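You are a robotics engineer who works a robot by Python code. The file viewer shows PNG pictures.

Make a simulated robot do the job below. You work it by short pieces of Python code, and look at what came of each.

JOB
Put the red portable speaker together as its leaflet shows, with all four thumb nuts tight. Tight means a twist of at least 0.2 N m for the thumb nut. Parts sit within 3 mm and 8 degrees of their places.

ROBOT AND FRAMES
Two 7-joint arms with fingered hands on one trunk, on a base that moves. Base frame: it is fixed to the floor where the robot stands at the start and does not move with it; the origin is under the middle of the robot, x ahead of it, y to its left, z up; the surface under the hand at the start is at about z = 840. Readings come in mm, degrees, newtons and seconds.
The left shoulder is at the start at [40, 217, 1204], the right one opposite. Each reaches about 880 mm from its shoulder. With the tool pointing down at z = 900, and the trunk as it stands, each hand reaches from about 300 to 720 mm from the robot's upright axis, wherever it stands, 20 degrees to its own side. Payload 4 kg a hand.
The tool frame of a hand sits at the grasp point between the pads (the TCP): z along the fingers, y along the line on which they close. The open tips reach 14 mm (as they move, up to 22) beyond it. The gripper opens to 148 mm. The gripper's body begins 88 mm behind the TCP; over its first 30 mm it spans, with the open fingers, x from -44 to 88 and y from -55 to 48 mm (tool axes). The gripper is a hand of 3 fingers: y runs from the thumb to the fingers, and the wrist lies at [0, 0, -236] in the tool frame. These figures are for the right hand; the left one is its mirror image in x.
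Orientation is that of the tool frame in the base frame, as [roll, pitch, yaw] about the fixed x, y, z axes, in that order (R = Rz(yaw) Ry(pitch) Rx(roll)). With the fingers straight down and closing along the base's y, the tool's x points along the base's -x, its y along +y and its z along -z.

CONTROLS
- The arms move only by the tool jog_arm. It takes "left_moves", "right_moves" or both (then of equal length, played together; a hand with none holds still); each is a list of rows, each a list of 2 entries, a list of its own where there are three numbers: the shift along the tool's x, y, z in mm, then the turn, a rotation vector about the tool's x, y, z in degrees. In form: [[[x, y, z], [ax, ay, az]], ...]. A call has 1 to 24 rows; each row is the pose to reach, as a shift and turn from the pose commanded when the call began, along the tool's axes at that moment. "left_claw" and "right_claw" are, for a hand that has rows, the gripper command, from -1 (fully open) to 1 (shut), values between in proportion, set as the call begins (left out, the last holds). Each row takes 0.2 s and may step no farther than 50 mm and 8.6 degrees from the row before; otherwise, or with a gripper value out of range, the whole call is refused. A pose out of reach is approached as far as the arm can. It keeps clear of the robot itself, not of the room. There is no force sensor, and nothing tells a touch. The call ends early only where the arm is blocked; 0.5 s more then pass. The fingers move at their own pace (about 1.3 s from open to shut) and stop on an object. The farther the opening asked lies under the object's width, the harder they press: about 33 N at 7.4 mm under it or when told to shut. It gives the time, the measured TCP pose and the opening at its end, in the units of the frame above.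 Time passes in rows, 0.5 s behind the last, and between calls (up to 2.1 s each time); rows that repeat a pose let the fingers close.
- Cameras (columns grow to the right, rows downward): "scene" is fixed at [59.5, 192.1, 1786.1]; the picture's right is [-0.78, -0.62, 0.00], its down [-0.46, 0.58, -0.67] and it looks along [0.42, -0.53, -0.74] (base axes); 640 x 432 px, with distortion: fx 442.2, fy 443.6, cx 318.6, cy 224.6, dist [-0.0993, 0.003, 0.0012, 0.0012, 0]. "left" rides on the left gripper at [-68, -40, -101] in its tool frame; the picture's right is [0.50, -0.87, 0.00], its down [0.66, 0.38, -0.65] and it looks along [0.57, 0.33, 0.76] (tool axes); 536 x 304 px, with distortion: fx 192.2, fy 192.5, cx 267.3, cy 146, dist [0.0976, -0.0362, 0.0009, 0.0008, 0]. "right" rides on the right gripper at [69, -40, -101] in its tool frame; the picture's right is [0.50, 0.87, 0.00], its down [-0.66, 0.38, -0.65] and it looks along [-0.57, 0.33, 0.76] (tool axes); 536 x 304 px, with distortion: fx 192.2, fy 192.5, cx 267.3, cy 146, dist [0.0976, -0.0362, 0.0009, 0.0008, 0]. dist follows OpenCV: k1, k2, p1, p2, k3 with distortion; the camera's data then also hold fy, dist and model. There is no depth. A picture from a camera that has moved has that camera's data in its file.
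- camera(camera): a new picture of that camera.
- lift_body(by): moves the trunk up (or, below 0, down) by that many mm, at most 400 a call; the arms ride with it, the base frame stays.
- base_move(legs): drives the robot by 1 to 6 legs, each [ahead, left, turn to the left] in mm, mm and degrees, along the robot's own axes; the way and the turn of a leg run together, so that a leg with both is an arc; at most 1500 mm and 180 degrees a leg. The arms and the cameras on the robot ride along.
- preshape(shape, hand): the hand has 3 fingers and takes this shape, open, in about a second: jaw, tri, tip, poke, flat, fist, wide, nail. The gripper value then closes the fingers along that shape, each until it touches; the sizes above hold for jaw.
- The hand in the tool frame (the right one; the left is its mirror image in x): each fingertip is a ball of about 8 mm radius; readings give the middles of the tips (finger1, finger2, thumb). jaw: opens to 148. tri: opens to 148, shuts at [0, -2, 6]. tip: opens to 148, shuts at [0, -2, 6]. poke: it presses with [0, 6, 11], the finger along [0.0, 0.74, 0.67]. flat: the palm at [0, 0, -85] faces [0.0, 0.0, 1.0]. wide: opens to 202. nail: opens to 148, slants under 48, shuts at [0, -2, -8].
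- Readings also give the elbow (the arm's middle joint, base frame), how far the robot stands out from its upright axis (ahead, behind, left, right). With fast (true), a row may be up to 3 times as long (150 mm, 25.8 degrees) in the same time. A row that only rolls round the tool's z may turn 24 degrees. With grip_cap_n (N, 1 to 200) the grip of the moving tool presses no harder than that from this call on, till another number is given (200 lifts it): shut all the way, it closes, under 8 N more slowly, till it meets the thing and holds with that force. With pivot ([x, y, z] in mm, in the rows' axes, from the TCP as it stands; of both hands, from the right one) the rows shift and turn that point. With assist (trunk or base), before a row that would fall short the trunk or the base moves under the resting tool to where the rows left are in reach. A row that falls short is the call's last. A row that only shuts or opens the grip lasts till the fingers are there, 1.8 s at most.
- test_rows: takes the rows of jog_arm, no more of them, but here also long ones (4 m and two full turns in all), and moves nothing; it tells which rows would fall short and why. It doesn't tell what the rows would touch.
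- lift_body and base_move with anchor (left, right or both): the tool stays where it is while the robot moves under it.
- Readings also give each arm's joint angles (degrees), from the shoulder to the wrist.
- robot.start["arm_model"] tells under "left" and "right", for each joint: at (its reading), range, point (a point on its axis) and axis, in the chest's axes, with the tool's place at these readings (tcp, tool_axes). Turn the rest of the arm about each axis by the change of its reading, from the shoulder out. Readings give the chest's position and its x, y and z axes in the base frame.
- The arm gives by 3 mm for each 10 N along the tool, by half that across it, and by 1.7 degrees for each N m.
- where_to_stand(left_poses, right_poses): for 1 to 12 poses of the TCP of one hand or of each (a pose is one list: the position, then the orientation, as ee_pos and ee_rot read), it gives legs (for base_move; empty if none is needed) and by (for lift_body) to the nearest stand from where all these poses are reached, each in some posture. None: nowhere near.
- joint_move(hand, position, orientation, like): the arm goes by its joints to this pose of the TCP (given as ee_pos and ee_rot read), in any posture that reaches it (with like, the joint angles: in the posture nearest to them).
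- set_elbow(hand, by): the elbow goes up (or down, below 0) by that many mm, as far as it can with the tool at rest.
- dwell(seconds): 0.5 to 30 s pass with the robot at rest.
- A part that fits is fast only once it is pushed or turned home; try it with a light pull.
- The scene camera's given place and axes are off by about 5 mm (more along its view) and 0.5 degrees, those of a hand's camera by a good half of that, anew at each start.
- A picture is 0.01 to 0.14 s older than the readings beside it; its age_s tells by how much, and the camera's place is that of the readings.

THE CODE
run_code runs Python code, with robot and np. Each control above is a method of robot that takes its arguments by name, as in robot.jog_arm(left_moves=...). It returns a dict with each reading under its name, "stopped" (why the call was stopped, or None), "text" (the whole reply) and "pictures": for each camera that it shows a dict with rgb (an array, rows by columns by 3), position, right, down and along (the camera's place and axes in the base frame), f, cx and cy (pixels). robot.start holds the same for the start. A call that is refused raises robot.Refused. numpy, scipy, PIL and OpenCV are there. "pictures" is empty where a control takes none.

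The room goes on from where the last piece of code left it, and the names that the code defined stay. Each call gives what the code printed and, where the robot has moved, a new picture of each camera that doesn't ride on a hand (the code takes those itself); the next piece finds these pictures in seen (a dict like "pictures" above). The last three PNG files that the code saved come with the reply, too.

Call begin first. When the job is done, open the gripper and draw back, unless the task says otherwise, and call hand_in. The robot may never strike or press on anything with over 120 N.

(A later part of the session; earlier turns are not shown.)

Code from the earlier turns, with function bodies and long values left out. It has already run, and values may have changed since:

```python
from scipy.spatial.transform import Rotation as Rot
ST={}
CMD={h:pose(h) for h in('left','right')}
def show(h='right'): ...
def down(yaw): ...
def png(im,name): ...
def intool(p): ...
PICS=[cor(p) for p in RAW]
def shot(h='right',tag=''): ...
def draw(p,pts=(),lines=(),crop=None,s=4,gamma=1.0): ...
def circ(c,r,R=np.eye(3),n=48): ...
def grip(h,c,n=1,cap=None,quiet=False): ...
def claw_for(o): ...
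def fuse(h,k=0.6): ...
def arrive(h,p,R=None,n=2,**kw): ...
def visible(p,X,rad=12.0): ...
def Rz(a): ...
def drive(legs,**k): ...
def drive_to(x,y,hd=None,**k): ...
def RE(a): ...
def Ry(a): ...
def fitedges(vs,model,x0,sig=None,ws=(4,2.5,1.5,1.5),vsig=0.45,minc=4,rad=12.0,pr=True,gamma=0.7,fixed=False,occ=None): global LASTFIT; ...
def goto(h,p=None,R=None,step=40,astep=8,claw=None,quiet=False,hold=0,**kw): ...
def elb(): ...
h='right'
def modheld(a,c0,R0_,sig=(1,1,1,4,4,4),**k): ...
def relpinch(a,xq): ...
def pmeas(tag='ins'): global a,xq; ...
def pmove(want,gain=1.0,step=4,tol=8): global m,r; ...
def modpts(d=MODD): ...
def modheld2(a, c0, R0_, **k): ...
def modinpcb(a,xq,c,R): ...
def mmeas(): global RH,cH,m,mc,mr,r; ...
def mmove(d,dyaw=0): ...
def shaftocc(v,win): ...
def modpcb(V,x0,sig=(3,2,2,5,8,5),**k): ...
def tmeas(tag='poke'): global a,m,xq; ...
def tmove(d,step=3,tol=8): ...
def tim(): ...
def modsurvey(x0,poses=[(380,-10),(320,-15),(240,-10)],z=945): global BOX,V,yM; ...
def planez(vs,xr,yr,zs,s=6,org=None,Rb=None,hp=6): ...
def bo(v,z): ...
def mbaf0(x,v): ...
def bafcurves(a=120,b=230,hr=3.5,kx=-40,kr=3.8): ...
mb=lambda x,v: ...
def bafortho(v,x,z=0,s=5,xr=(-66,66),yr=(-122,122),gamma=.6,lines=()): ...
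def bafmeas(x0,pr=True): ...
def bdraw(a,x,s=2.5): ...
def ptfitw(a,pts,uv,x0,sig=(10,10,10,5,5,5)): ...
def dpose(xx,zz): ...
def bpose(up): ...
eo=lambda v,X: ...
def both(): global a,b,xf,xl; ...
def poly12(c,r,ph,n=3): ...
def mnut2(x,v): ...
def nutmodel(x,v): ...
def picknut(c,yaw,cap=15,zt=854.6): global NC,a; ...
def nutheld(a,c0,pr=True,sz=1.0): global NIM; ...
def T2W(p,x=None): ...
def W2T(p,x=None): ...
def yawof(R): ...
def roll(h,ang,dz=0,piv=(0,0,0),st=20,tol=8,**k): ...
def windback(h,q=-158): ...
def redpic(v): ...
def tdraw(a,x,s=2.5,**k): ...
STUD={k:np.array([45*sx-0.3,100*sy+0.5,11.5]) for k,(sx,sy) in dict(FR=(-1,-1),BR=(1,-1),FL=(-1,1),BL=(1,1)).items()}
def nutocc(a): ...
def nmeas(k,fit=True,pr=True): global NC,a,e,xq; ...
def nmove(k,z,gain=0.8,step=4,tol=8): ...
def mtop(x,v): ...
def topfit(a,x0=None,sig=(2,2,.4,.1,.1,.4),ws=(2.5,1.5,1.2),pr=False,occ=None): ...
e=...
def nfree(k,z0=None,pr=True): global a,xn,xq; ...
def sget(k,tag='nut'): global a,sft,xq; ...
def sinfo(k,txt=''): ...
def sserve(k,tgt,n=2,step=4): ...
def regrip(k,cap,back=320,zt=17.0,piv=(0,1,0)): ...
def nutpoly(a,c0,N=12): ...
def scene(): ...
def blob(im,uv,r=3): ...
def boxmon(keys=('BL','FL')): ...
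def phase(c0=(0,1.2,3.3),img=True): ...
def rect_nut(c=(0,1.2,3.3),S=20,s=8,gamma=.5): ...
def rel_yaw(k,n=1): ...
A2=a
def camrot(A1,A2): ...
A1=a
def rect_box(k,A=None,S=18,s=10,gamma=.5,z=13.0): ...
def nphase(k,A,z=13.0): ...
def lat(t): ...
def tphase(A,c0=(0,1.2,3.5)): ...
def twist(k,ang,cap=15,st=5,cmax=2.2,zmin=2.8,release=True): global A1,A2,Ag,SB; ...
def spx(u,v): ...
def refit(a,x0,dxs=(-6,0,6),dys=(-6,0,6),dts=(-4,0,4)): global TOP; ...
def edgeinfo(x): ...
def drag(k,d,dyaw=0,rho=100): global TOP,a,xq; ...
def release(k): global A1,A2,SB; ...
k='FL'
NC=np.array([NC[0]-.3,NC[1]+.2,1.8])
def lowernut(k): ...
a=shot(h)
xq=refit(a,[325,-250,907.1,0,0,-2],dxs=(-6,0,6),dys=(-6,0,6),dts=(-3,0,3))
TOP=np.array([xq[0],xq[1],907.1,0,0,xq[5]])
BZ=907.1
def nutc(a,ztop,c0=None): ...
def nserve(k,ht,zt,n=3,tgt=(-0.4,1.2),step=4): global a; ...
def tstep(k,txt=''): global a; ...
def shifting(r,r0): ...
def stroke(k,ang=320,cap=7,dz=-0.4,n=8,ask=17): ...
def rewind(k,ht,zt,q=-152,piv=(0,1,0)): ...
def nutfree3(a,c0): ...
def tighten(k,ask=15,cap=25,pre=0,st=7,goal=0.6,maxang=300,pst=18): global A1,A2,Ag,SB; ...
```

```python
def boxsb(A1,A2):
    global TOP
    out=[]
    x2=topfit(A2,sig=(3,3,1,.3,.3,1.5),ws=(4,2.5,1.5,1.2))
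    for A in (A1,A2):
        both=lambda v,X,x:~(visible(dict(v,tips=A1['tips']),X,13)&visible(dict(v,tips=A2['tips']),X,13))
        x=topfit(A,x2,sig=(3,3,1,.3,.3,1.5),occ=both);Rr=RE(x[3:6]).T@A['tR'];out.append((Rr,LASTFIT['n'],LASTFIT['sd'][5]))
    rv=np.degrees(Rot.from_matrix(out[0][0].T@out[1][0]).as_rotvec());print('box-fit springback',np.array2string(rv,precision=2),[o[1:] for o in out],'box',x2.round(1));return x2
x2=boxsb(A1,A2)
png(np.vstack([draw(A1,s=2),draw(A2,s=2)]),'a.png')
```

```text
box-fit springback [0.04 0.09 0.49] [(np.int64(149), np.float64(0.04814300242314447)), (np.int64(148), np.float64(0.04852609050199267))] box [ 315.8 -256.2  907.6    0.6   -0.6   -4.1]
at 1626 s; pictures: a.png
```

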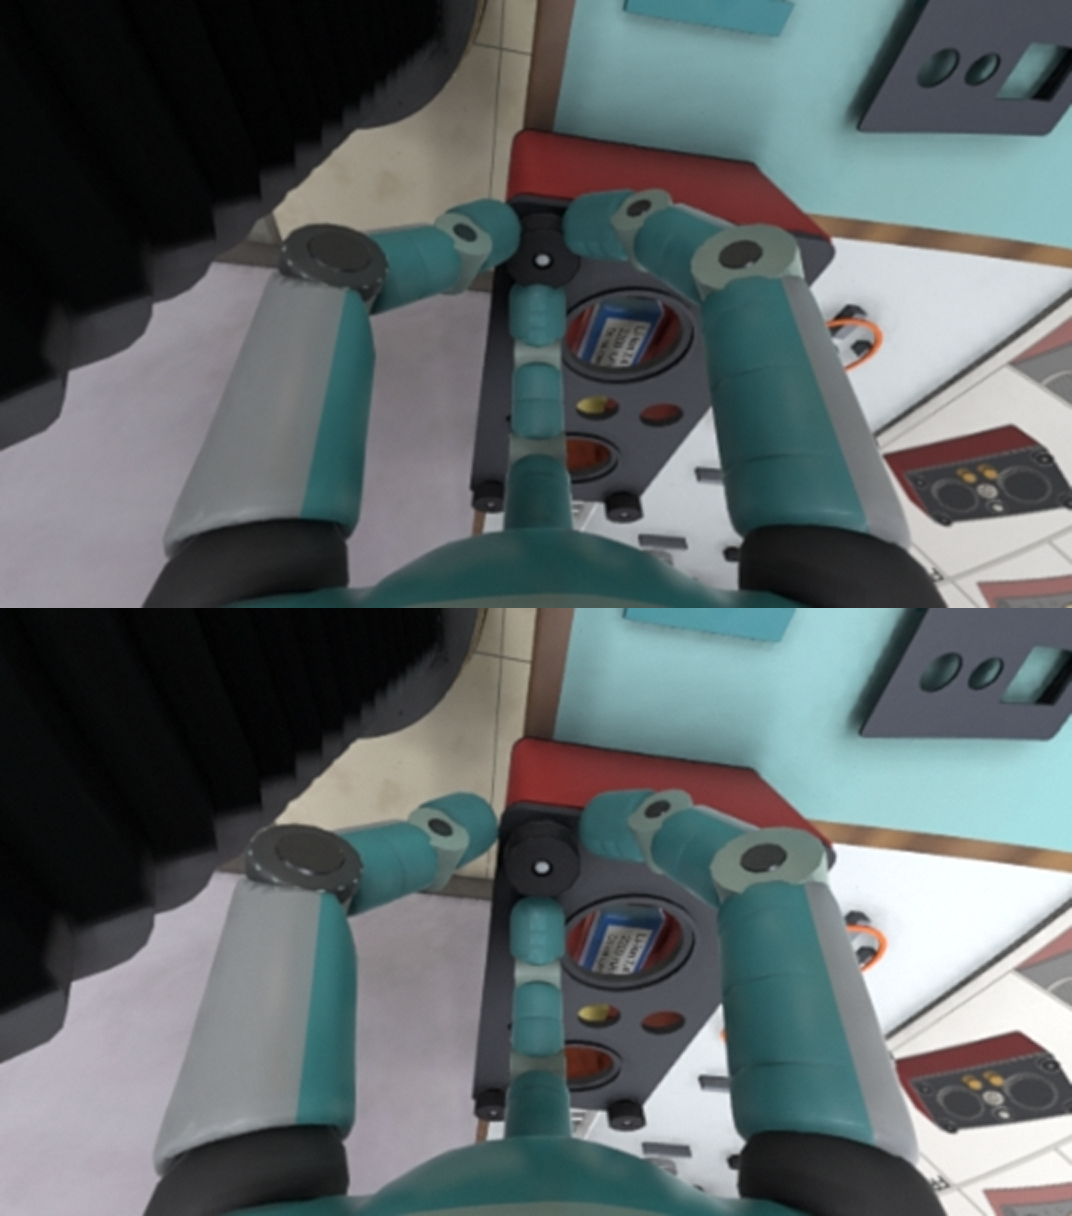

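```python
TOP=np.array([x2[0],x2[1],907.1,0,0,x2[5]]);edgeinfo(TOP)
roll(h,-44,piv=[-0.3,1.2,0],st=15);roll(h,4,piv=[-0.3,1.2,0]);nserve(k,13.0,16.1,n=2)
png(np.hstack(tighten(k,ask=13,cap=25,st=6,goal=0.75,maxang=36)),'a.png');x2=boxsb(A1,A2);edgeinfo(x2)
```

```text
corners inside edge by [-8, -5, 112, 115] centre 53
serve c [-0.8  1.3  2.9] n 52 tcp above baffle 15.9 lag [-0.1  0.8  0.6]
open yaw 104 abs 5.4 tool 19.8 (0.04) yawlag -0.2 c [-0.9  1.3] n 54 z 15.9 tips z [5.8 6.4 6.1] lat [-0.2 -0.3  0. ] r [23.8 24.3 24.5] open 31.8 lag [-0.1  0.8  0.6]
grip yaw 104 abs 4.5 tool 18.9 (0.04) yawlag -0.2 c [-0.9  1. ] n 44 z 15.4 tips z [5.  6.2 5.5] lat [ 0.7  0.3 -0.4] r [18.  17.9 17.1] open 20.8 lag [0.3 0.9 0.1]
   6 yaw 98 abs 6.0 tool 14.4 (0.05) yawlag 0.0 c [-0.5  1.2] n 40 z 14.7 tips z [5.2 6.1 4.9] lat [-0.5 -1.4  0.5] r [17.6 18.2 16.3] open 20.6 lag [-0.3  0.2 -0.7]
  12 yaw 92 abs 7.4 tool 9.8 (0.03) yawlag 0.2 c [0.  1.5] n 41 z 16.3 tips z [5.5 5.1 4.9] lat [-2.  -3.2  0.5] r [17.1 17.8 16.3] open 20.5 lag [-0.5 -0.7  0.6]
  18 yaw 86 abs 6.3 tool 2.7 (0.07) yawlag 0.7 c [0.4 1.3] n 39 z 16.2 tips z [5.  5.  4.9] lat [-3.8 -2.7  0.5] r [17.3 17.2 16.3] open 20.5 lag [ 0.1 -0.7  0.5]
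  24 yaw 80 abs 13.9 tool 4.3 (0.06) yawlag 0.7 c [0.3 1.4] n 40 z 15.8 tips z [4.  5.  4.9] lat [-2.9 -2.1  0.5] r [18.4 17.9 16.3] open 20.6 lag [-0.2  0.4  0.1]
goal
open yaw 80 abs 9.4 tool 29.8 (0.06) yawlag 0.2 c [1.3 1.4] n 54 z 17.6 tips z [6.3 6.2 6.3] lat [-0.4  0.7  0. ] r [23.8 25.1 24.1] open 34.0 lag [-1.1 -0.5  1.9]
springback [-0.07 -0.04  0.55 -0.07 -0.35 -0.97] n 118 -> N m 0.32
box-fit springback [-0.    0.09  0.74] [(np.int64(119), np.float64(0.07934443376311019)), (np.int64(122), np.float64(0.07819840088812986))] box [ 314.9 -255.9  907.4   -0.1   -0.1   -4.4]
corners inside edge by [-10, -5, 110, 115] centre 52
at 1637 s; pictures: scene, a.png
```

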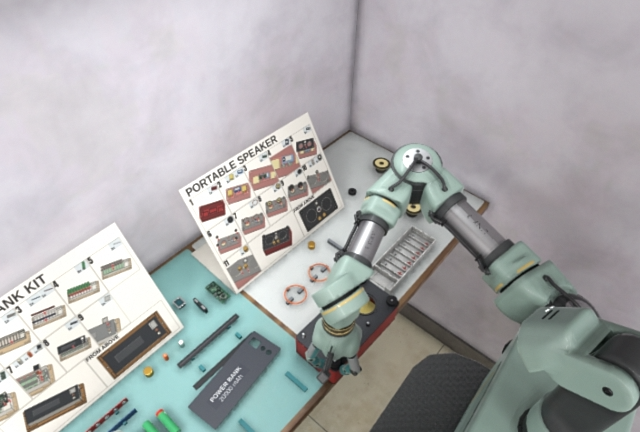

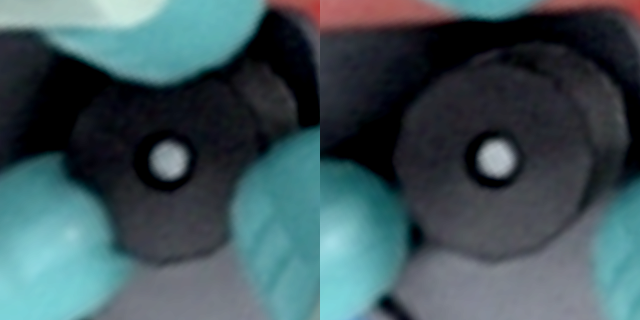

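```python
TOP=np.array([x2[0],x2[1],907.1,0,0,x2[5]])
goto(h,CMD[h][0]+[0,0,50],step=10,quiet=True)
goto(h,[300,-300,1000],down(-60),quiet=True);show(h)
drive_to(-50,-265,28);show(h);show('left');print(elb())
goto(h,[470,-520,990],down(-100),quiet=True);show(h);print(elb())
goto(h,[545,-655,960],down(-150),quiet=True,step=25);show(h);print(elb())
a=shot(h);png(draw(a,pts=[[580,-650.5,852]],s=2),'a.png')
```

```text
t=1642.6 right pos [ 299.1 -300.7 1000.9] rot [-179.9    0.3  -59.8] open 34.0 q [ 103.   49.  -92.  127. -114.  110.   13.] elb [ 211. -572. 1229.] stopped None
base [-52.7, -266.0, 28.0] stands [482.0, 276.0, 615.0, 535.0] None []
t=1645.6 right pos [ 383.7 -261.1  999.4] rot [-179.9    0.4  -32.1] open 34.0 q [ 104.   49.  -92.  127. -114.  110.   13.] elb [ 430. -541. 1230.] stopped None
t=1645.6 left pos [ 131.6  227.2 1029.2] rot [179.9  -0.1 -34.3] open 147.9 q [ 130.   66. -121.  119. -108.  107.   42.] elb [-144.  300. 1266.] stopped None
360
t=1648.6 right pos [ 470.2 -520.6  992.2] rot [-179.9   -0.3 -100. ] open 34.0 q [ 105.   88.  -94.  117. -128.  124.   24.] elb [ 298. -737. 1179.] stopped None
157
t=1650.4 right pos [ 546.6 -657.   962.2] rot [ 179.9   -0.1 -150.1] open 34.0 q [  99.   90.  -93.   88. -130.  118.   45.] elb [ 284. -748. 1170.] stopped None
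145
at 1650 s; pictures: scene, a.png
```

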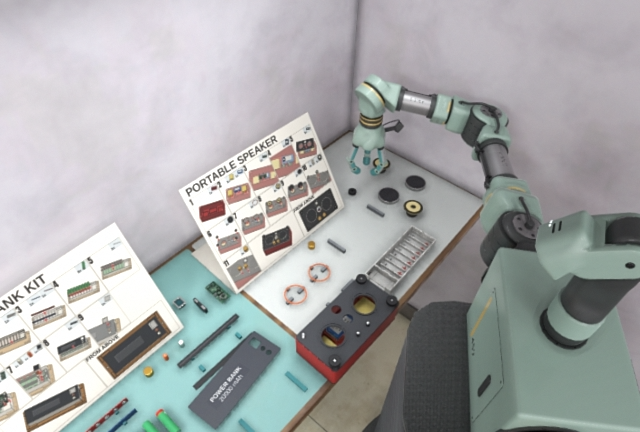

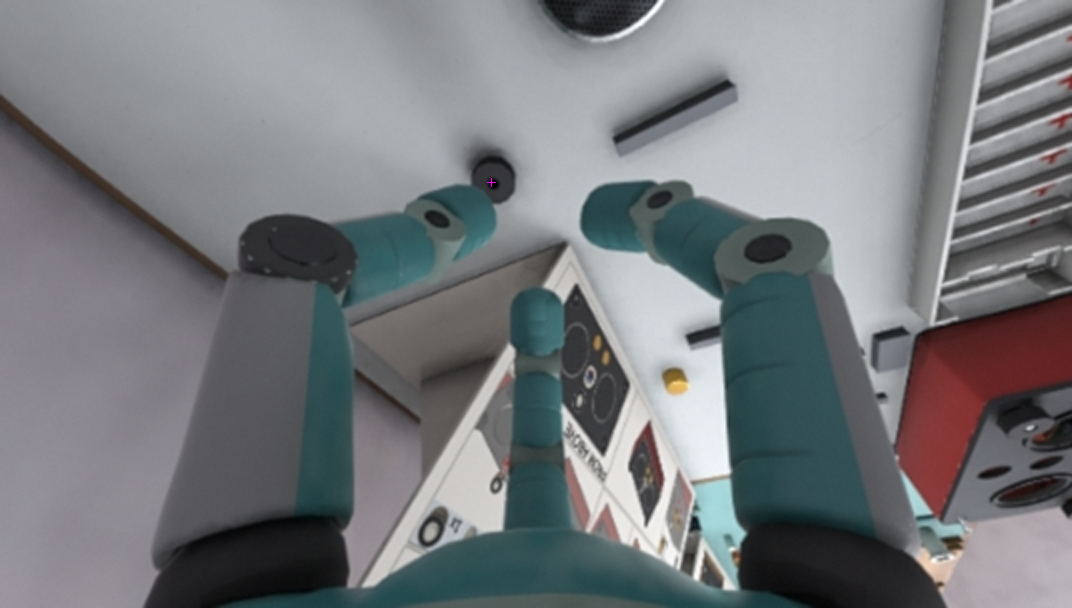

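```python
fuse(h,.8)
goto(h,[565,-660,945],down(-80),quiet=True,step=20);show(h);print(elb())
goto(h,[579,-651,915],quiet=True,step=15)
a=shot(h);png(draw(a,pts=[[580,-650.5,852]],s=2),'b.png')
x,_=fitedges([a],nutmodel,[580,-650.5,852.1],sig=(3,3,.1),ws=(4,2.5,1.5,1.2),rad=9.5)
picknut(x[:2],-80,cap=10);show(h)
```

```text
t=1652.6 right pos [ 564.6 -660.5  945.1] rot [179.9  -0.1 -79.8] open 34.0 q [  94.   88.  -91.   83. -128.  113.  -25.] elb [ 291. -739. 1172.] stopped None
154
fit [ 579.63 -649.92  852.09] sd [0.09 0.09 0.1 ] n 45 med px 0.14
arrive right [ 579.4 -650.1  871.4] err [-0.3 -0.2 -0.6] [-0.2 -0.5  0.1] q [  83.   85.  -94.   79. -118.   95.  -16.]
elbow 167
fit [ 579.26 -650.67  852.11] sd [0.08 0.09 0.1 ] n 45 med px 0.14
nut in tool before [-1.3  1.7  3.4] lag [ 2.1 -0.6  0.7]
right jaw claw 1 open 23.5 [[15.8, 9.2, 4.6], [-15.5, 8.2, 4.4], [-0.3, -18.5, 4.2]]
nut top in tool [ 0.3 -0.1  2.2] tips mean [ 0.  -0.4  4.4] open 23.5
t=1660.9 right pos [ 580.1 -652.1  866.5] rot [-179.6   -0.3  -79.9] open 23.5 q [  82.   84.  -94.   79. -117.   94.  -16.] elb [ 311. -725. 1159.] stopped None
at 1661 s; pictures: scene, b.png, a.png
```

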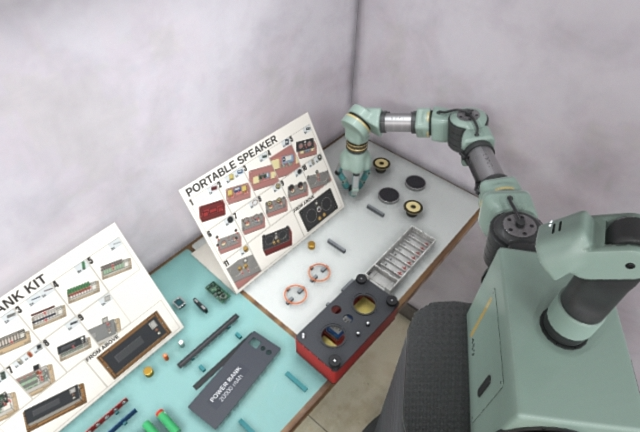

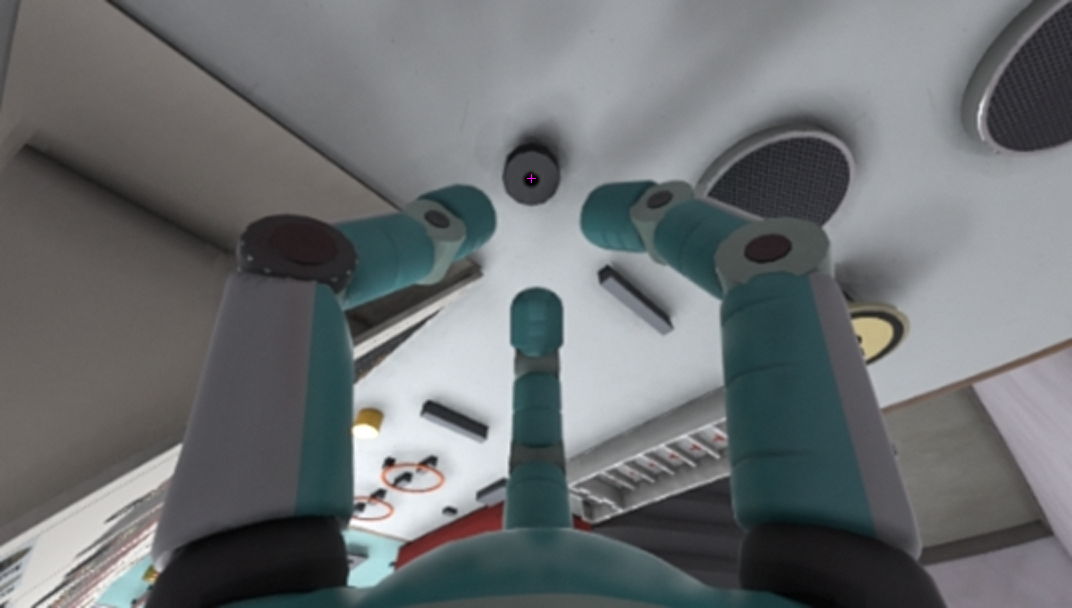

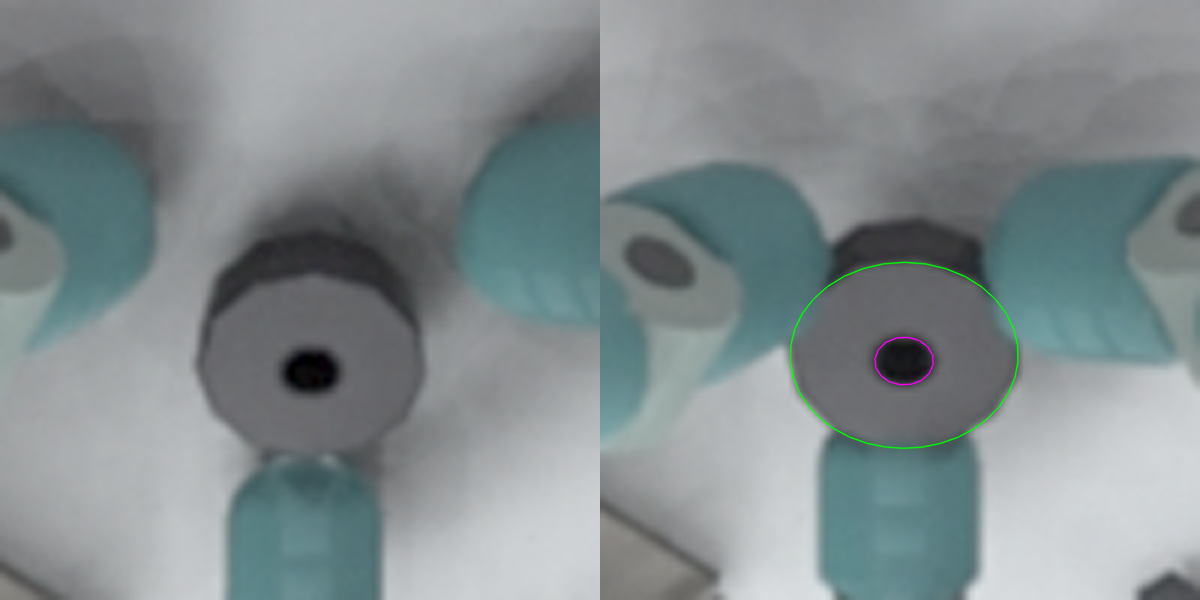

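```python
goto(h,[570,-655,920],step=15,quiet=True);goto(h,[520,-640,985],step=25,quiet=True)
goto(h,[420,-380,1005],down(-10),quiet=True);show(h)
drive([[0,0,-28]]);drive_to(-83,-150,0);show(h)
k='BL';S=T2W(STUD[k],TOP);print(S)
goto(h,S+[0,-40,70],down(25),quiet=True)
goto(h,S+[0,0,55],down(30),quiet=True);show(h)
arrive(h,S+[0,0,30],n=1,step=10)
ims=[nmeas(k)]
ims.append(nmove(k,6));ims.append(nmove(k,2.5));ims.append(nmove(k,1.5,gain=.6))
png(np.hstack(ims),'a.png');png(tdraw(a,xq,s=2),'b.png')
```

```text
t=1666.5 right pos [ 421.5 -379.5 1006. ] rot [-180.    -0.1  -10. ] open 23.9 q [  94.   68.  -79.  128. -124.  125.  -35.] elb [ 386. -653. 1190.] stopped None
base [-49.9, -262.7, -0.0] stands [478.0, 276.0, 615.0, 614.0] None []
base [-85.3, -152.6, -0.1] stands [477.0, 276.0, 617.0, 612.0] None []
t=1670.2 right pos [ 279.7 -470.9 1007. ] rot [-180.    -0.1  -38. ] open 23.6 q [  94.   68.  -79.  128. -124.  125.  -35.] elb [ 117. -697. 1187.] stopped None
[ 367.2 -159.1  918.6]
t=1673.7 right pos [ 367.4 -161.5  974.6] rot [179.7   0.   29.8] open 23.9 q [  94.   16.  -88.  102. -123.  113.  -70.] elb [ 318. -436. 1198.] stopped None
arrive right [ 366.6 -161.1  948.2] err [-0.5 -2.  -0.4] [-0.2 -0.1 -0.2] q [  91.   15.  -89.  102. -125.  110.  -69.]
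nut bottom - stud tip [ 0.05 -1.71 14.69] | NC [0.2 0.3 2.2] lag [-0.5 -2.  -0.4] box d [-0.2 -0.4 -0.4 -0.1] n 44 q7 -69 open 23.9
nut bottom - stud tip [-0.32 -0.94  6.33] | NC [0.3 0.4 2.2] lag [-2. -1.  0.] box d [-0.7  0.9 -0.3  0.1] n 43 q7 -68 open 23.9
nut bottom - stud tip [-0.56  0.09  1.97] | NC [0.2 0.4 2.2] lag [-2.7 -1.2 -0.9] box d [-1.   0.3 -0.7  0.1] n 42 q7 -68 open 23.9
nut bottom - stud tip [-0.54  0.08  1.9 ] | NC [0.3 0.4 2.2] lag [-3.1 -1.2 -0.5] box d [-1.   0.3 -0.6  0.2] n 42 q7 -68 open 23.9
at 1678 s; pictures: scene, a.png, b.png
```

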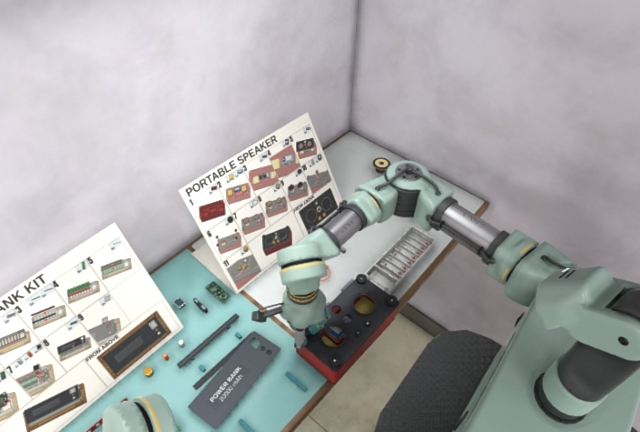

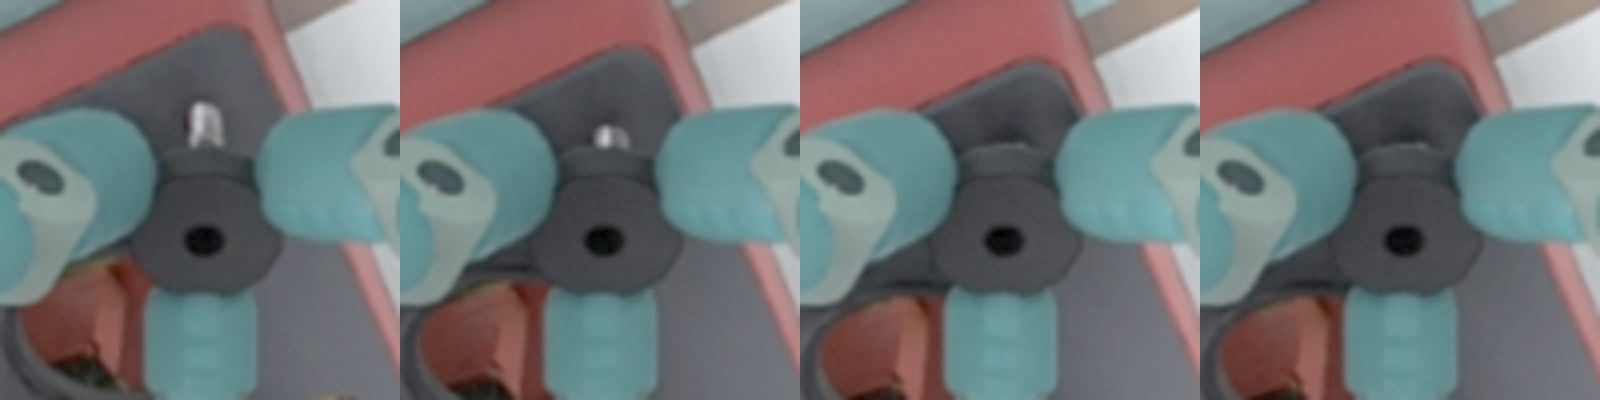

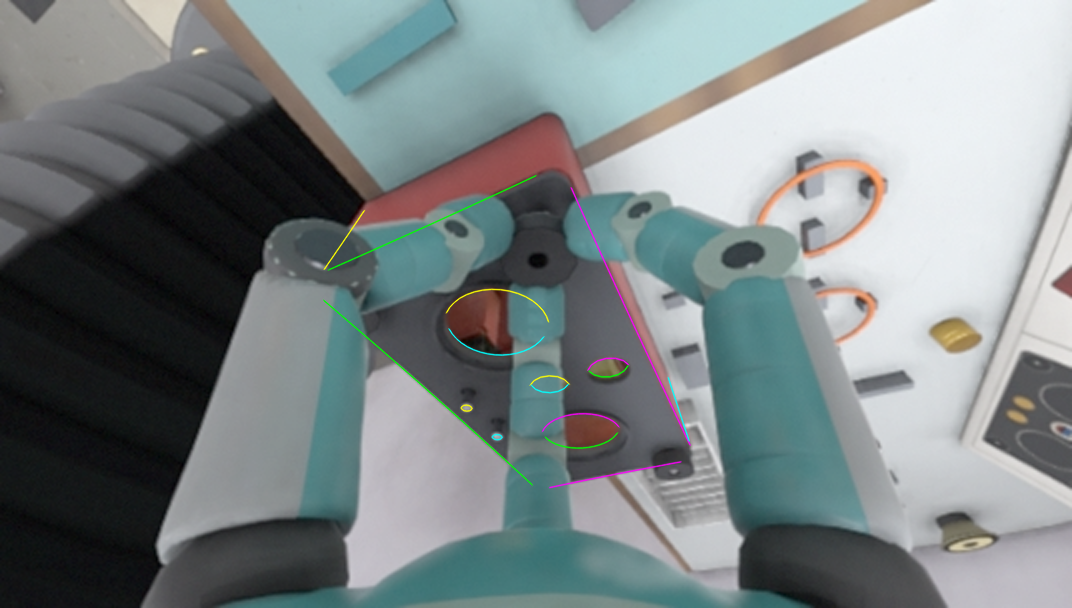

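```python
def nut5(A,c0):
    pt=intool(A)
    def m(x,v):
        R=Rot.from_rotvec(np.radians([x[3],x[4],0])).as_matrix();t=np.radians(np.linspace(-30-35,-30+35,10))
        return [circ([0,0,0],3.25,n=16)@R.T+x[:3],circ([0,0,0],12.9,n=40)@R.T+x[:3],np.c_[12.9*np.cos(t),12.9*np.sin(t),8.5+0*t]@R.T+x[:3]]
    x,_=fitedges([pt],m,[*c0,0,0],sig=(2,2,1,8,8),ws=(3,2,1.5,1.2),rad=8.0,minc=2.,gamma=.5)
    return x,draw(pt,lines=m(x,0),crop=(233,85,303,155),s=7,gamma=.5)
As=[A for A in PICS if A['tag']=='nut']
x,i1=nut5(a,NC)
prev=[A for A in As if abs(yawof(A['tR'])-80)<1 and A['tp'][2]>935][0];x_,i2=nut5(prev,[-.4,1.7,1.8])
png(np.hstack([i1,i2]),'a.png')
```

```text
fit [ 1.09 -0.3   1.04 -0.32  5.91] sd [0.3  0.19 0.5  1.03 0.78] n 58 med px 0.26
fit [-0.41  1.85  1.85 -0.15  2.43] sd [0.31 0.2  0.5  0.97 0.83] n 55 med px 0.20
at 1678 s; pictures: a.png
```

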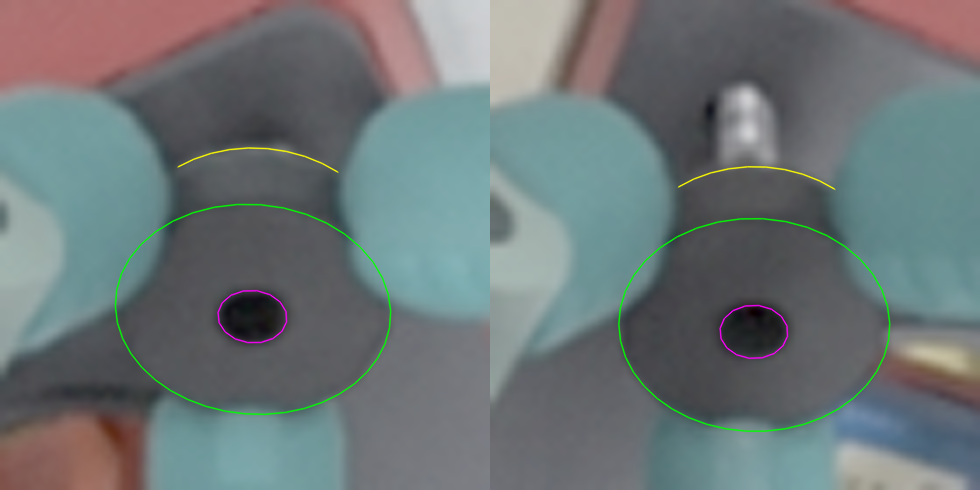

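```python
NB=x[:3]+Rot.from_rotvec(np.radians([x[3],x[4]-1.5,0])).apply([0,0,13]);print(NB)
NC=NB-[0,0,13]
_nm=nmeas
def nmove(k,z,gain=0.8,step=4,tol=8,fit=True):
    goto(h,CMD[h][0]+Rz(TOP[5])@np.r_[-gain*e[:2],z-e[2]],step=step,quiet=True,tol=tol);return nmeas(k,fit=fit)
p0,R0_=CMD[h];R1=R0_@Ry(-4.0);goto(h,p0+R0_@NB-R1@NB+[0,0,1],R1,quiet=True)
ims=[nmeas(k,fit=False)]
ims.append(nmove(k,2.0,fit=False));ims.append(nmove(k,1.0,gain=.6,fit=False))
x,i1=nut5(a,x[:3])
png(np.hstack(ims),'a.png')
```

```text
[ 2.1 -0.2 14. ]
nut bottom - stud tip [0.63 2.11 3.63] | NC [ 2.1 -0.2  1. ] lag [-2.2 -0.5 -0.7] box d [-0.2  0.6 -0.5  0.2] n 157 q7 -72 open 23.9
nut bottom - stud tip [ 0.86 -0.18  2.13] | NC [ 2.1 -0.2  1. ] lag [-1.6 -1.1 -1. ] box d [-0.5  0.8 -0.9  0. ] n 157 q7 -72 open 23.9
nut bottom - stud tip [-0.28  0.26  1.48] | NC [ 2.1 -0.2  1. ] lag [-1.9 -1.   0.1] box d [ 0.   0.4 -0.2  0.1] n 156 q7 -72 open 24.2
fit [ 1.56 -0.34  0.3   1.96  3.71] sd [0.3  0.19 0.5  0.92 0.74] n 60 med px 0.24
at 1680 s; pictures: scene, a.png
```

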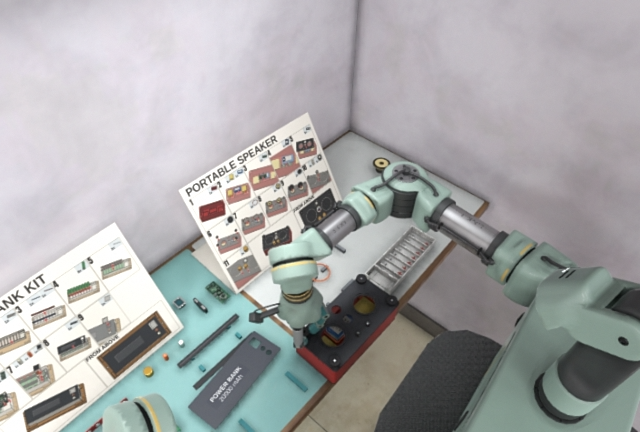

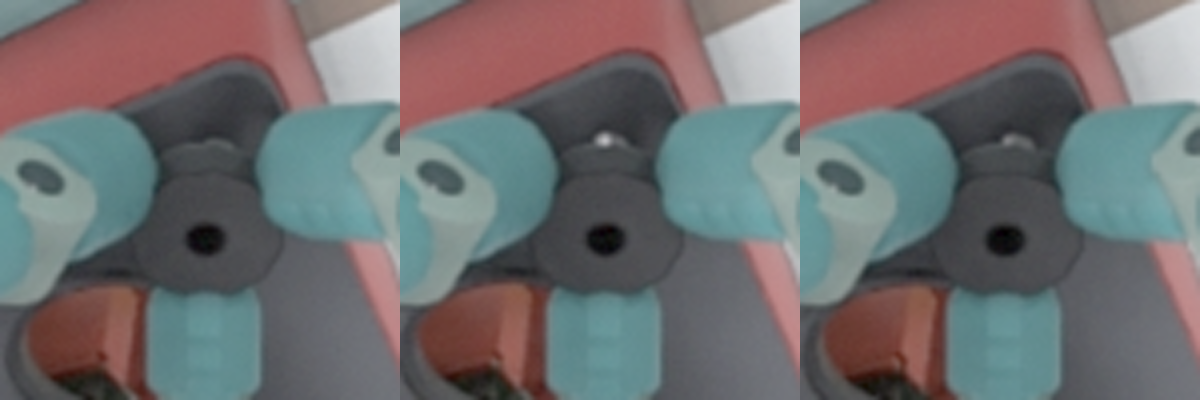

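```python
ims=[];l0=(a['tp']-CMD[h][0])[2]
for z in(0,-1.5,-3,-4.5,-6):
    ims.append(nmove(k,max(z,e[2]-2),gain=.5,fit=False));print('   ',nut5(a,x[:3])[0].round(1))
    if (a['tp']-CMD[h][0])[2]-l0>1.8: print('contact');break
png(np.hstack(ims[-4:]),'a.png')
```

```text
nut bottom - stud tip [-0.12 -0.3   0.77] | NC [ 2.1 -0.2  1. ] lag [-2.9 -1.3  0.6] box d [-1.2  0.6 -0.5  0.1] n 154 q7 -72 open 25.1
fit [ 0.95 -0.79  0.19  0.69  7.3 ] sd [0.31 0.2  0.5  0.84 0.7 ] n 58 med px 0.24
    [ 1.  -0.8  0.2  0.7  7.3]
nut bottom - stud tip [ 0.01 -0.34  0.07] | NC [ 2.1 -0.2  1. ] lag [-1.6 -1.1  1.7] box d [ 0.2  0.9 -0.7  0.2] n 157 q7 -72 open 25.2
fit [ 0.12 -0.55  0.55 -0.23  7.56] sd [0.33 0.21 0.53 0.82 0.71] n 62 med px 0.23
    [ 0.1 -0.5  0.6 -0.2  7.6]
nut bottom - stud tip [-0.04 -0.28 -0.37] | NC [ 2.1 -0.2  1. ] lag [-1.5 -1.2  3.2] box d [ 0.2  1.  -0.7  0.1] n 154 q7 -72 open 25.3
fit [ 0.11 -0.73 -0.14 -0.13  8.12] sd [0.32 0.22 0.53 0.82 0.7 ] n 59 med px 0.30
    [ 0.1 -0.7 -0.1 -0.1  8.1]
contact
at 1682 s; pictures: scene, a.png
```

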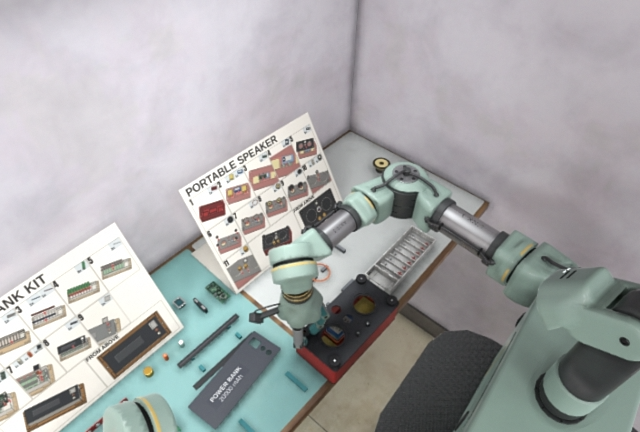

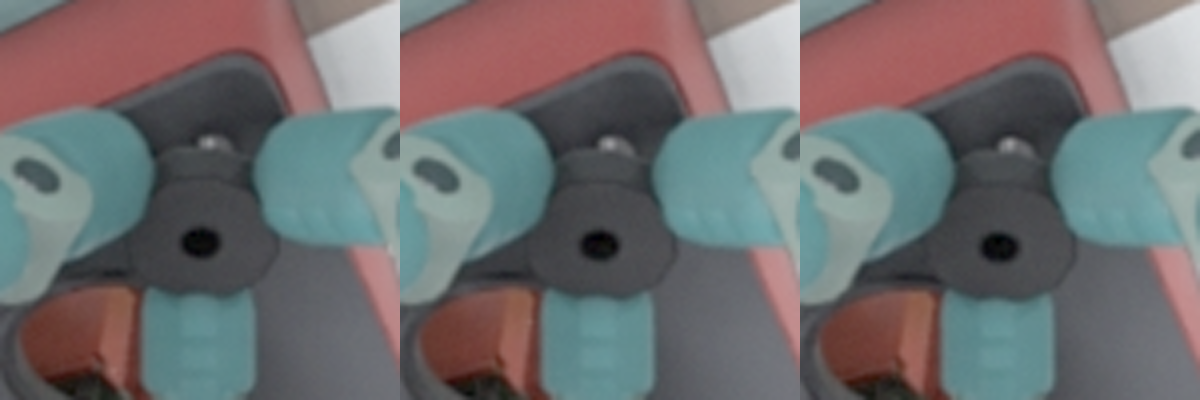

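```python
goto(h,CMD[h][0]+[0,0,8],step=3,quiet=True,tol=12)
yw=TOP[5]+0     # thumb along +Y of the box, fingers at 210 and 330 degrees
P=T2W([0,101,0],TOP)
goto(h,CMD[h][0]+[0,0,8],down(yawof(CMD[h][1])),quiet=True)
goto(h,P+[0,0,42],down(yw),quiet=True,step=15)
a=arrive(h,P+[0,0,24],n=1,step=8);xq=topfit(a,occ=nutocc(a));print(W2T(a['tp'],xq),xq-TOP)
x,i1=nut5(a,[0.3,0.3,1.5])
png(np.hstack([i1,draw(a,crop=(198,50,338,190),s=3.5,gamma=.5)]),'a.png');png(tdraw(a,xq,s=2),'b.png')
```

```text
arrive right [ 321.4 -157.2  929.7] err [-1.2 -2.1 -1.4] [ 0.  -0.2  0.2] q [  86.   15.  -85.  112. -132.  116.  -29.]
[-0.5 99.2 22.8] [-0.1 -0.3 -0.3  0.1 -0.1  0.3]
fit [ 1.36 -0.76  0.97  1.56  4.31] sd [0.29 0.19 0.5  0.93 0.73] n 58 med px 0.18
at 1687 s; pictures: scene, a.png, b.png
```

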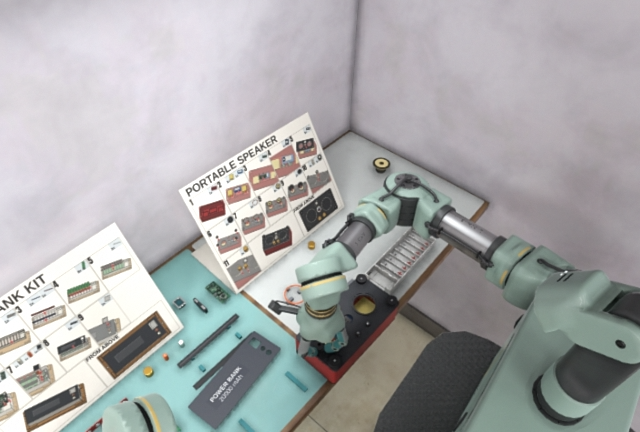

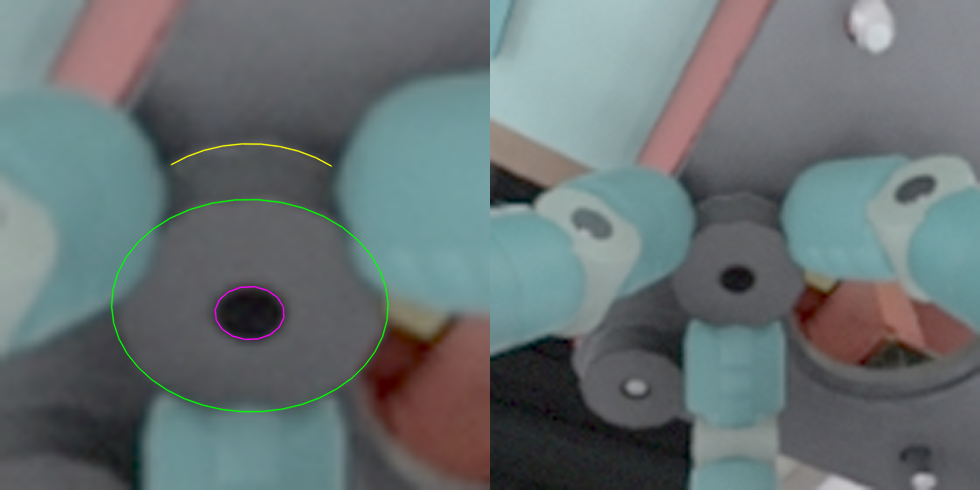

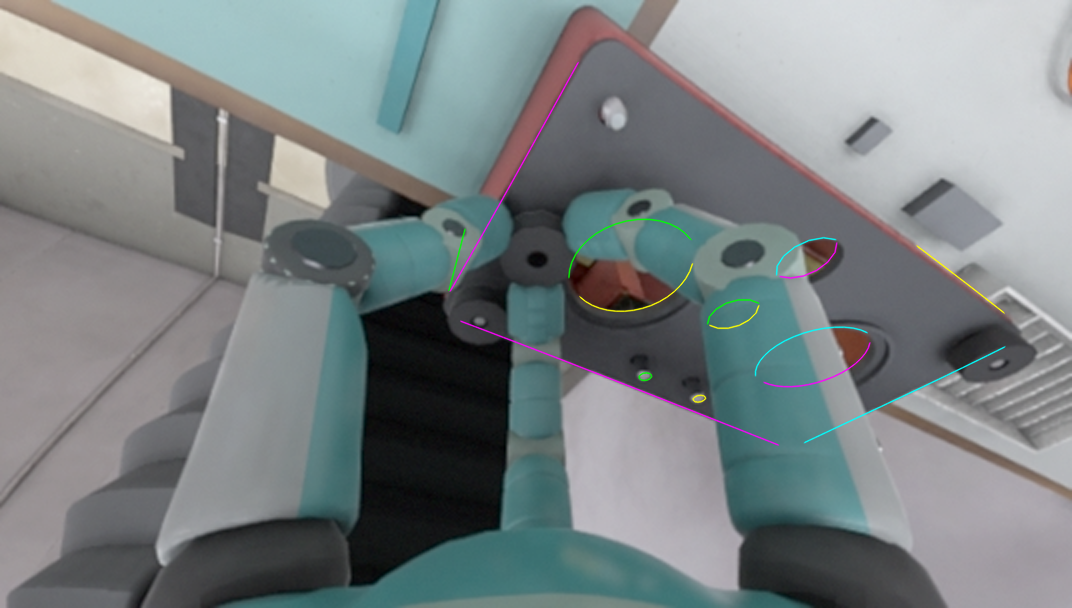

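```python
goto(h,CMD[h][0]+[0.3,1.2,-4],step=3,quiet=True);a=shot(h);print(a['tp'][2]-BZ)
goto(h,CMD[h][0]+[0,0,BZ+15.6-a['tp'][2]],step=3,quiet=True);a=shot(h);print(a['tp'][2]-BZ,a['tp']-CMD[h][0],a['tips'])
grip(h,claw_for(31),n=3,cap=5,quiet=True);a=shot(h)
c,m=nutc(a,BZ+13,c0=(0,0.5));print(c,m);i1=draw(a,crop=(228,80,308,160),s=6,gamma=.55)
d=a['tR']@np.r_[c[:2]-[-.3,1.3],0];d[2]=BZ+15.9-a['tp'][2];goto(h,CMD[h][0]+d*.8,quiet=True);a=shot(h);c,m=nutc(a,BZ+13,c0=(0,1));print(c,m,a['tp'][2]-BZ)
grip(h,claw_for(17),n=4,cap=5,quiet=True);grip(h,claw_for(17),n=2,cap=8,quiet=True);a=shot(h);x0_,i2=nut5(a,c)
goto(h,CMD[h][0]+[0,0,22],step=5,quiet=True);a=shot(h);x,i3=nut5(a,x0_[:3]);NC=nutheld(a,[0,1,2.3],sz=.5)
png(np.hstack([i1,i2[:480],i3[:480]]),'a.png')
```

```text
18.918600166088595
15.465285659419806 [-1.2  0.5 -1.2] [[ 16.1   8.9   5.1]
 [-16.    7.7   5.1]
 [ -0.5 -18.7   5. ]]
[ 0.8 -0.4  2.3] 52
[-0.6  1.   4.1] 49 17.10575616388644
fit [-1.09  1.91  5.93  3.    1.34] sd [0.33 0.21 0.56 1.17 0.88] n 54 med px 0.26
fit [-2.2   2.45  7.52  1.26  0.92] sd [0.3  0.19 0.51 1.14 0.9 ] n 51 med px 0.15
nut top in tool [0.4 0.9 3.3] tips mean [0.1 0.5 6.6] open 21.1
at 1693 s; pictures: scene, a.png
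```

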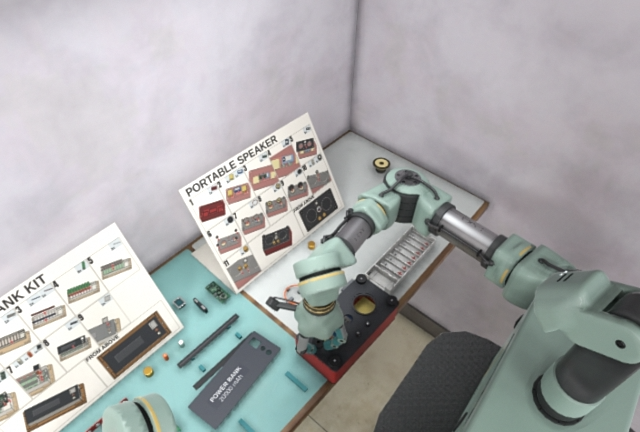

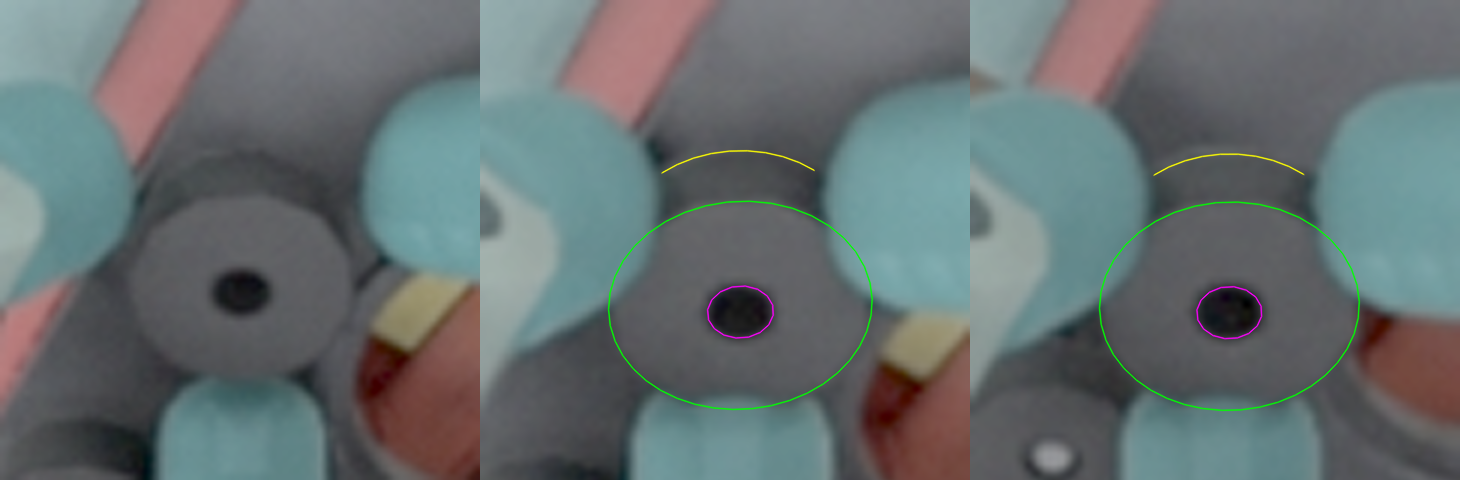

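```python
NC=np.array([-0.2,1.3,4.1]);S=T2W(STUD[k],TOP)
goto(h,S+[0,0,28],down(30),quiet=True,step=12)
ims=[nmeas(k)]
ims.append(nmove(k,5));ims.append(nmove(k,2.0));ims.append(nmove(k,1.2,gain=.6))
png(np.hstack(ims),'a.png')
```

```text
nut bottom - stud tip [ 0.36 -2.07 11.8 ] | NC [-0.3  1.2  4.1] lag [-0.7 -0.7  0.4] box d [-0.2  0.1 -0.7  0.1] n 42 q7 -69 open 21.7
nut bottom - stud tip [ 0.97 -0.1   4.31] | NC [-0.2  1.3  4.1] lag [ 0.3 -0.3 -0.5] box d [-0.   0.3 -0.9  0.1] n 42 q7 -69 open 21.6
nut bottom - stud tip [ 0.95 -0.16  1.91] | NC [0.3 1.5 4.1] lag [-0.2 -0.  -0.2] box d [-0.8  0.8 -0.4  0.1] n 40 q7 -68 open 20.9
nut bottom - stud tip [ 0.9  -0.19  1.81] | NC [0.3 1.4 4.1] lag [ 0.1 -0.3  0.4] box d [-0.9  0.7 -0.5  0.2] n 39 q7 -68 open 20.9
at 1697 s; pictures: scene, a.png
```

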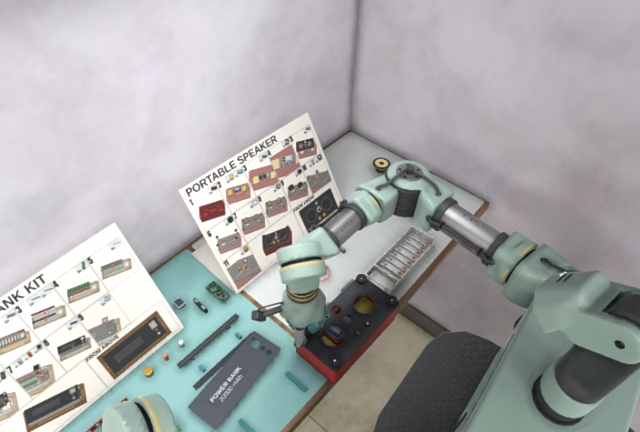

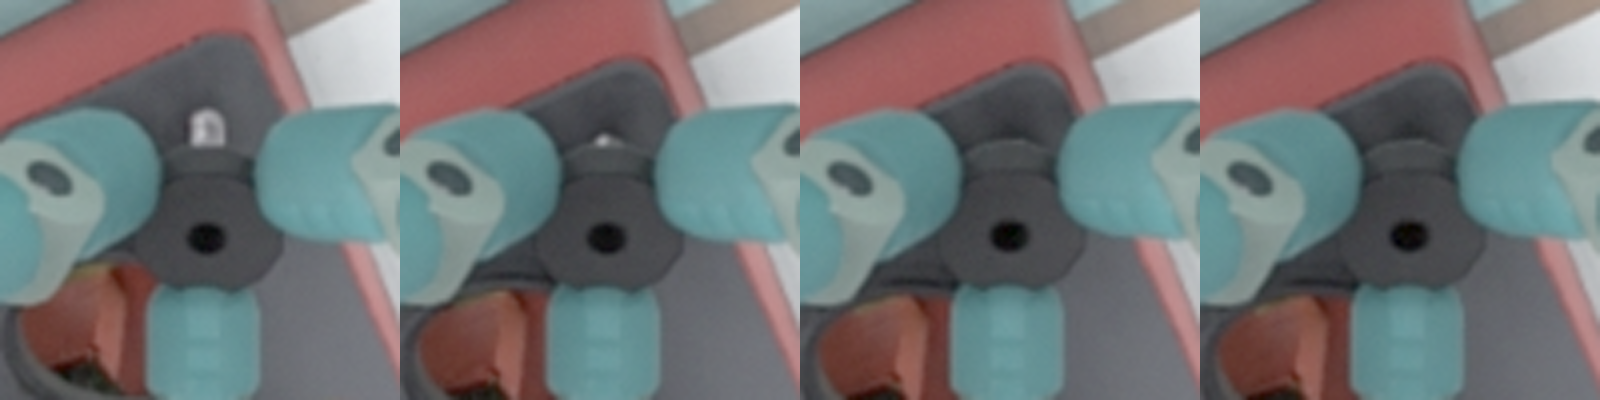

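```python
ims=[nmove(k,1.0,gain=1.0)];l0=(a['tp']-CMD[h][0])[2]
for z in(0,-1.5,-3,-4.5,-6):
    ims.append(nmove(k,max(z,e[2]-1.6),gain=.5))
    if (a['tp']-CMD[h][0])[2]-l0>1.8: print('contact');break
png(np.hstack(ims[-4:]),'a.png');print(a['tips'])
```

```text
nut bottom - stud tip [-1.1  -0.45  0.11] | NC [-0.1  1.4  4.1] lag [-0.2 -0.1 -1.2] box d [-0.5  1.1 -1.3  0.2] n 41 q7 -68 open 21.6
nut bottom - stud tip [-1.51 -0.37  0.05] | NC [-0.3  1.5  4.1] lag [-0.9 -0.2 -1.2] box d [-0.6  1.1 -1.3  0. ] n 41 q7 -68 open 21.8
nut bottom - stud tip [-0.72 -0.58 -0.36] | NC [-0.6  1.5  4.1] lag [-0.9 -0.2  0.9] box d [-0.8  1.2 -0.2  0.1] n 39 q7 -68 open 21.9
contact
[[ 15.8   8.6   4.9]
 [-16.5   8.4   5. ]
 [  0.3 -17.4   6.8]]
at 1698 s; pictures: scene, a.png
```

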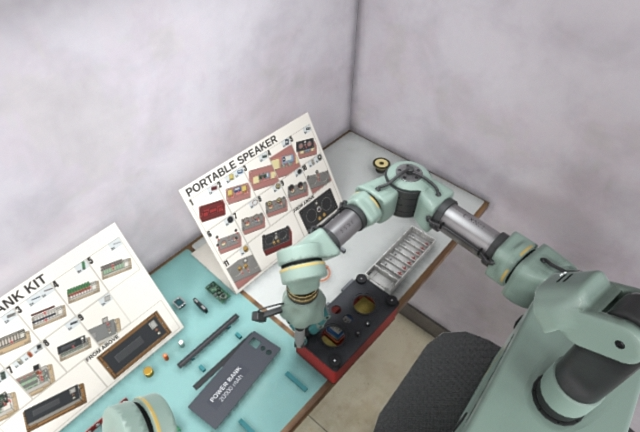

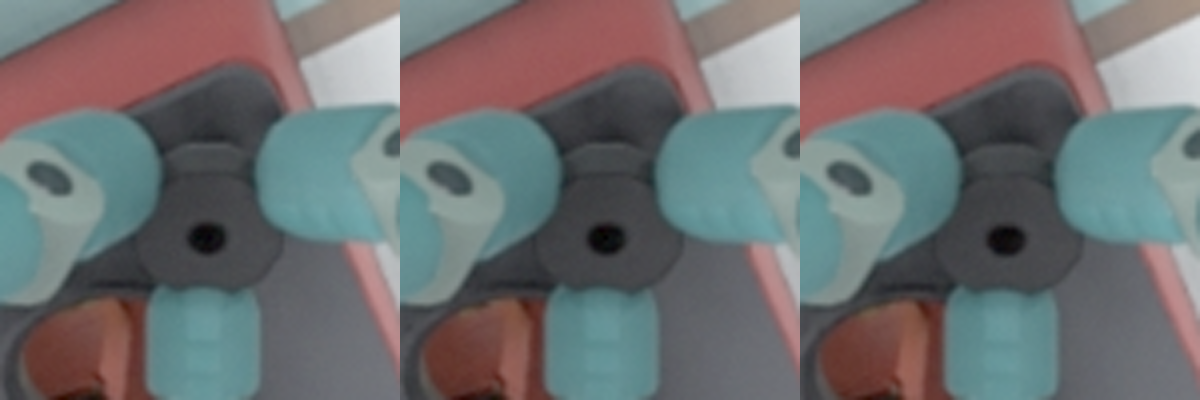

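```python
ims=[]
goto(h,CMD[h][0]+Rz(TOP[5])@np.array([0.8,0.5,0.5]),quiet=True);ims.append(nmeas(k))
for i in range(3):
    if e[2]<-1.5: break
    goto(h,CMD[h][0]+Rz(TOP[5])@np.r_[-0.6*e[:2]+[.2,0],-0.2],quiet=True);ims.append(nmeas(k))
png(np.hstack(ims[-4:]),'a.png');print(a['tips'])
```

```text
nut bottom - stud tip [ 0.37  0.08 -0.67] | NC [-0.5  1.4  4.1] lag [-0.1 -0.5 -1. ] box d [-0.3  0.9 -1.4  0.1] n 40 q7 -68 open 21.9
nut bottom - stud tip [ 0.26  0.19 -0.7 ] | NC [-0.6  1.4  4.1] lag [-0.1 -0.3 -0.8] box d [-0.3  0.9 -1.4  0. ] n 42 q7 -68 open 21.9
nut bottom - stud tip [ 0.52  0.31 -0.84] | NC [-0.6  1.5  4.1] lag [ 0.1 -0.  -0.7] box d [-0.4  0.9 -1.4  0. ] n 38 q7 -68 open 21.8
nut bottom - stud tip [ 0.96  0.22 -0.59] | NC [0.2 1.6 4.1] lag [-0.3 -0.2 -0.3] box d [-0.4  0.9 -1.4  0.1] n 42 q7 -68 open 21.4
[[ 15.8  10.2   6.2]
 [-15.   10.2   5. ]
 [  0.3 -17.4   6.8]]
at 1700 s; pictures: scene, a.png
```

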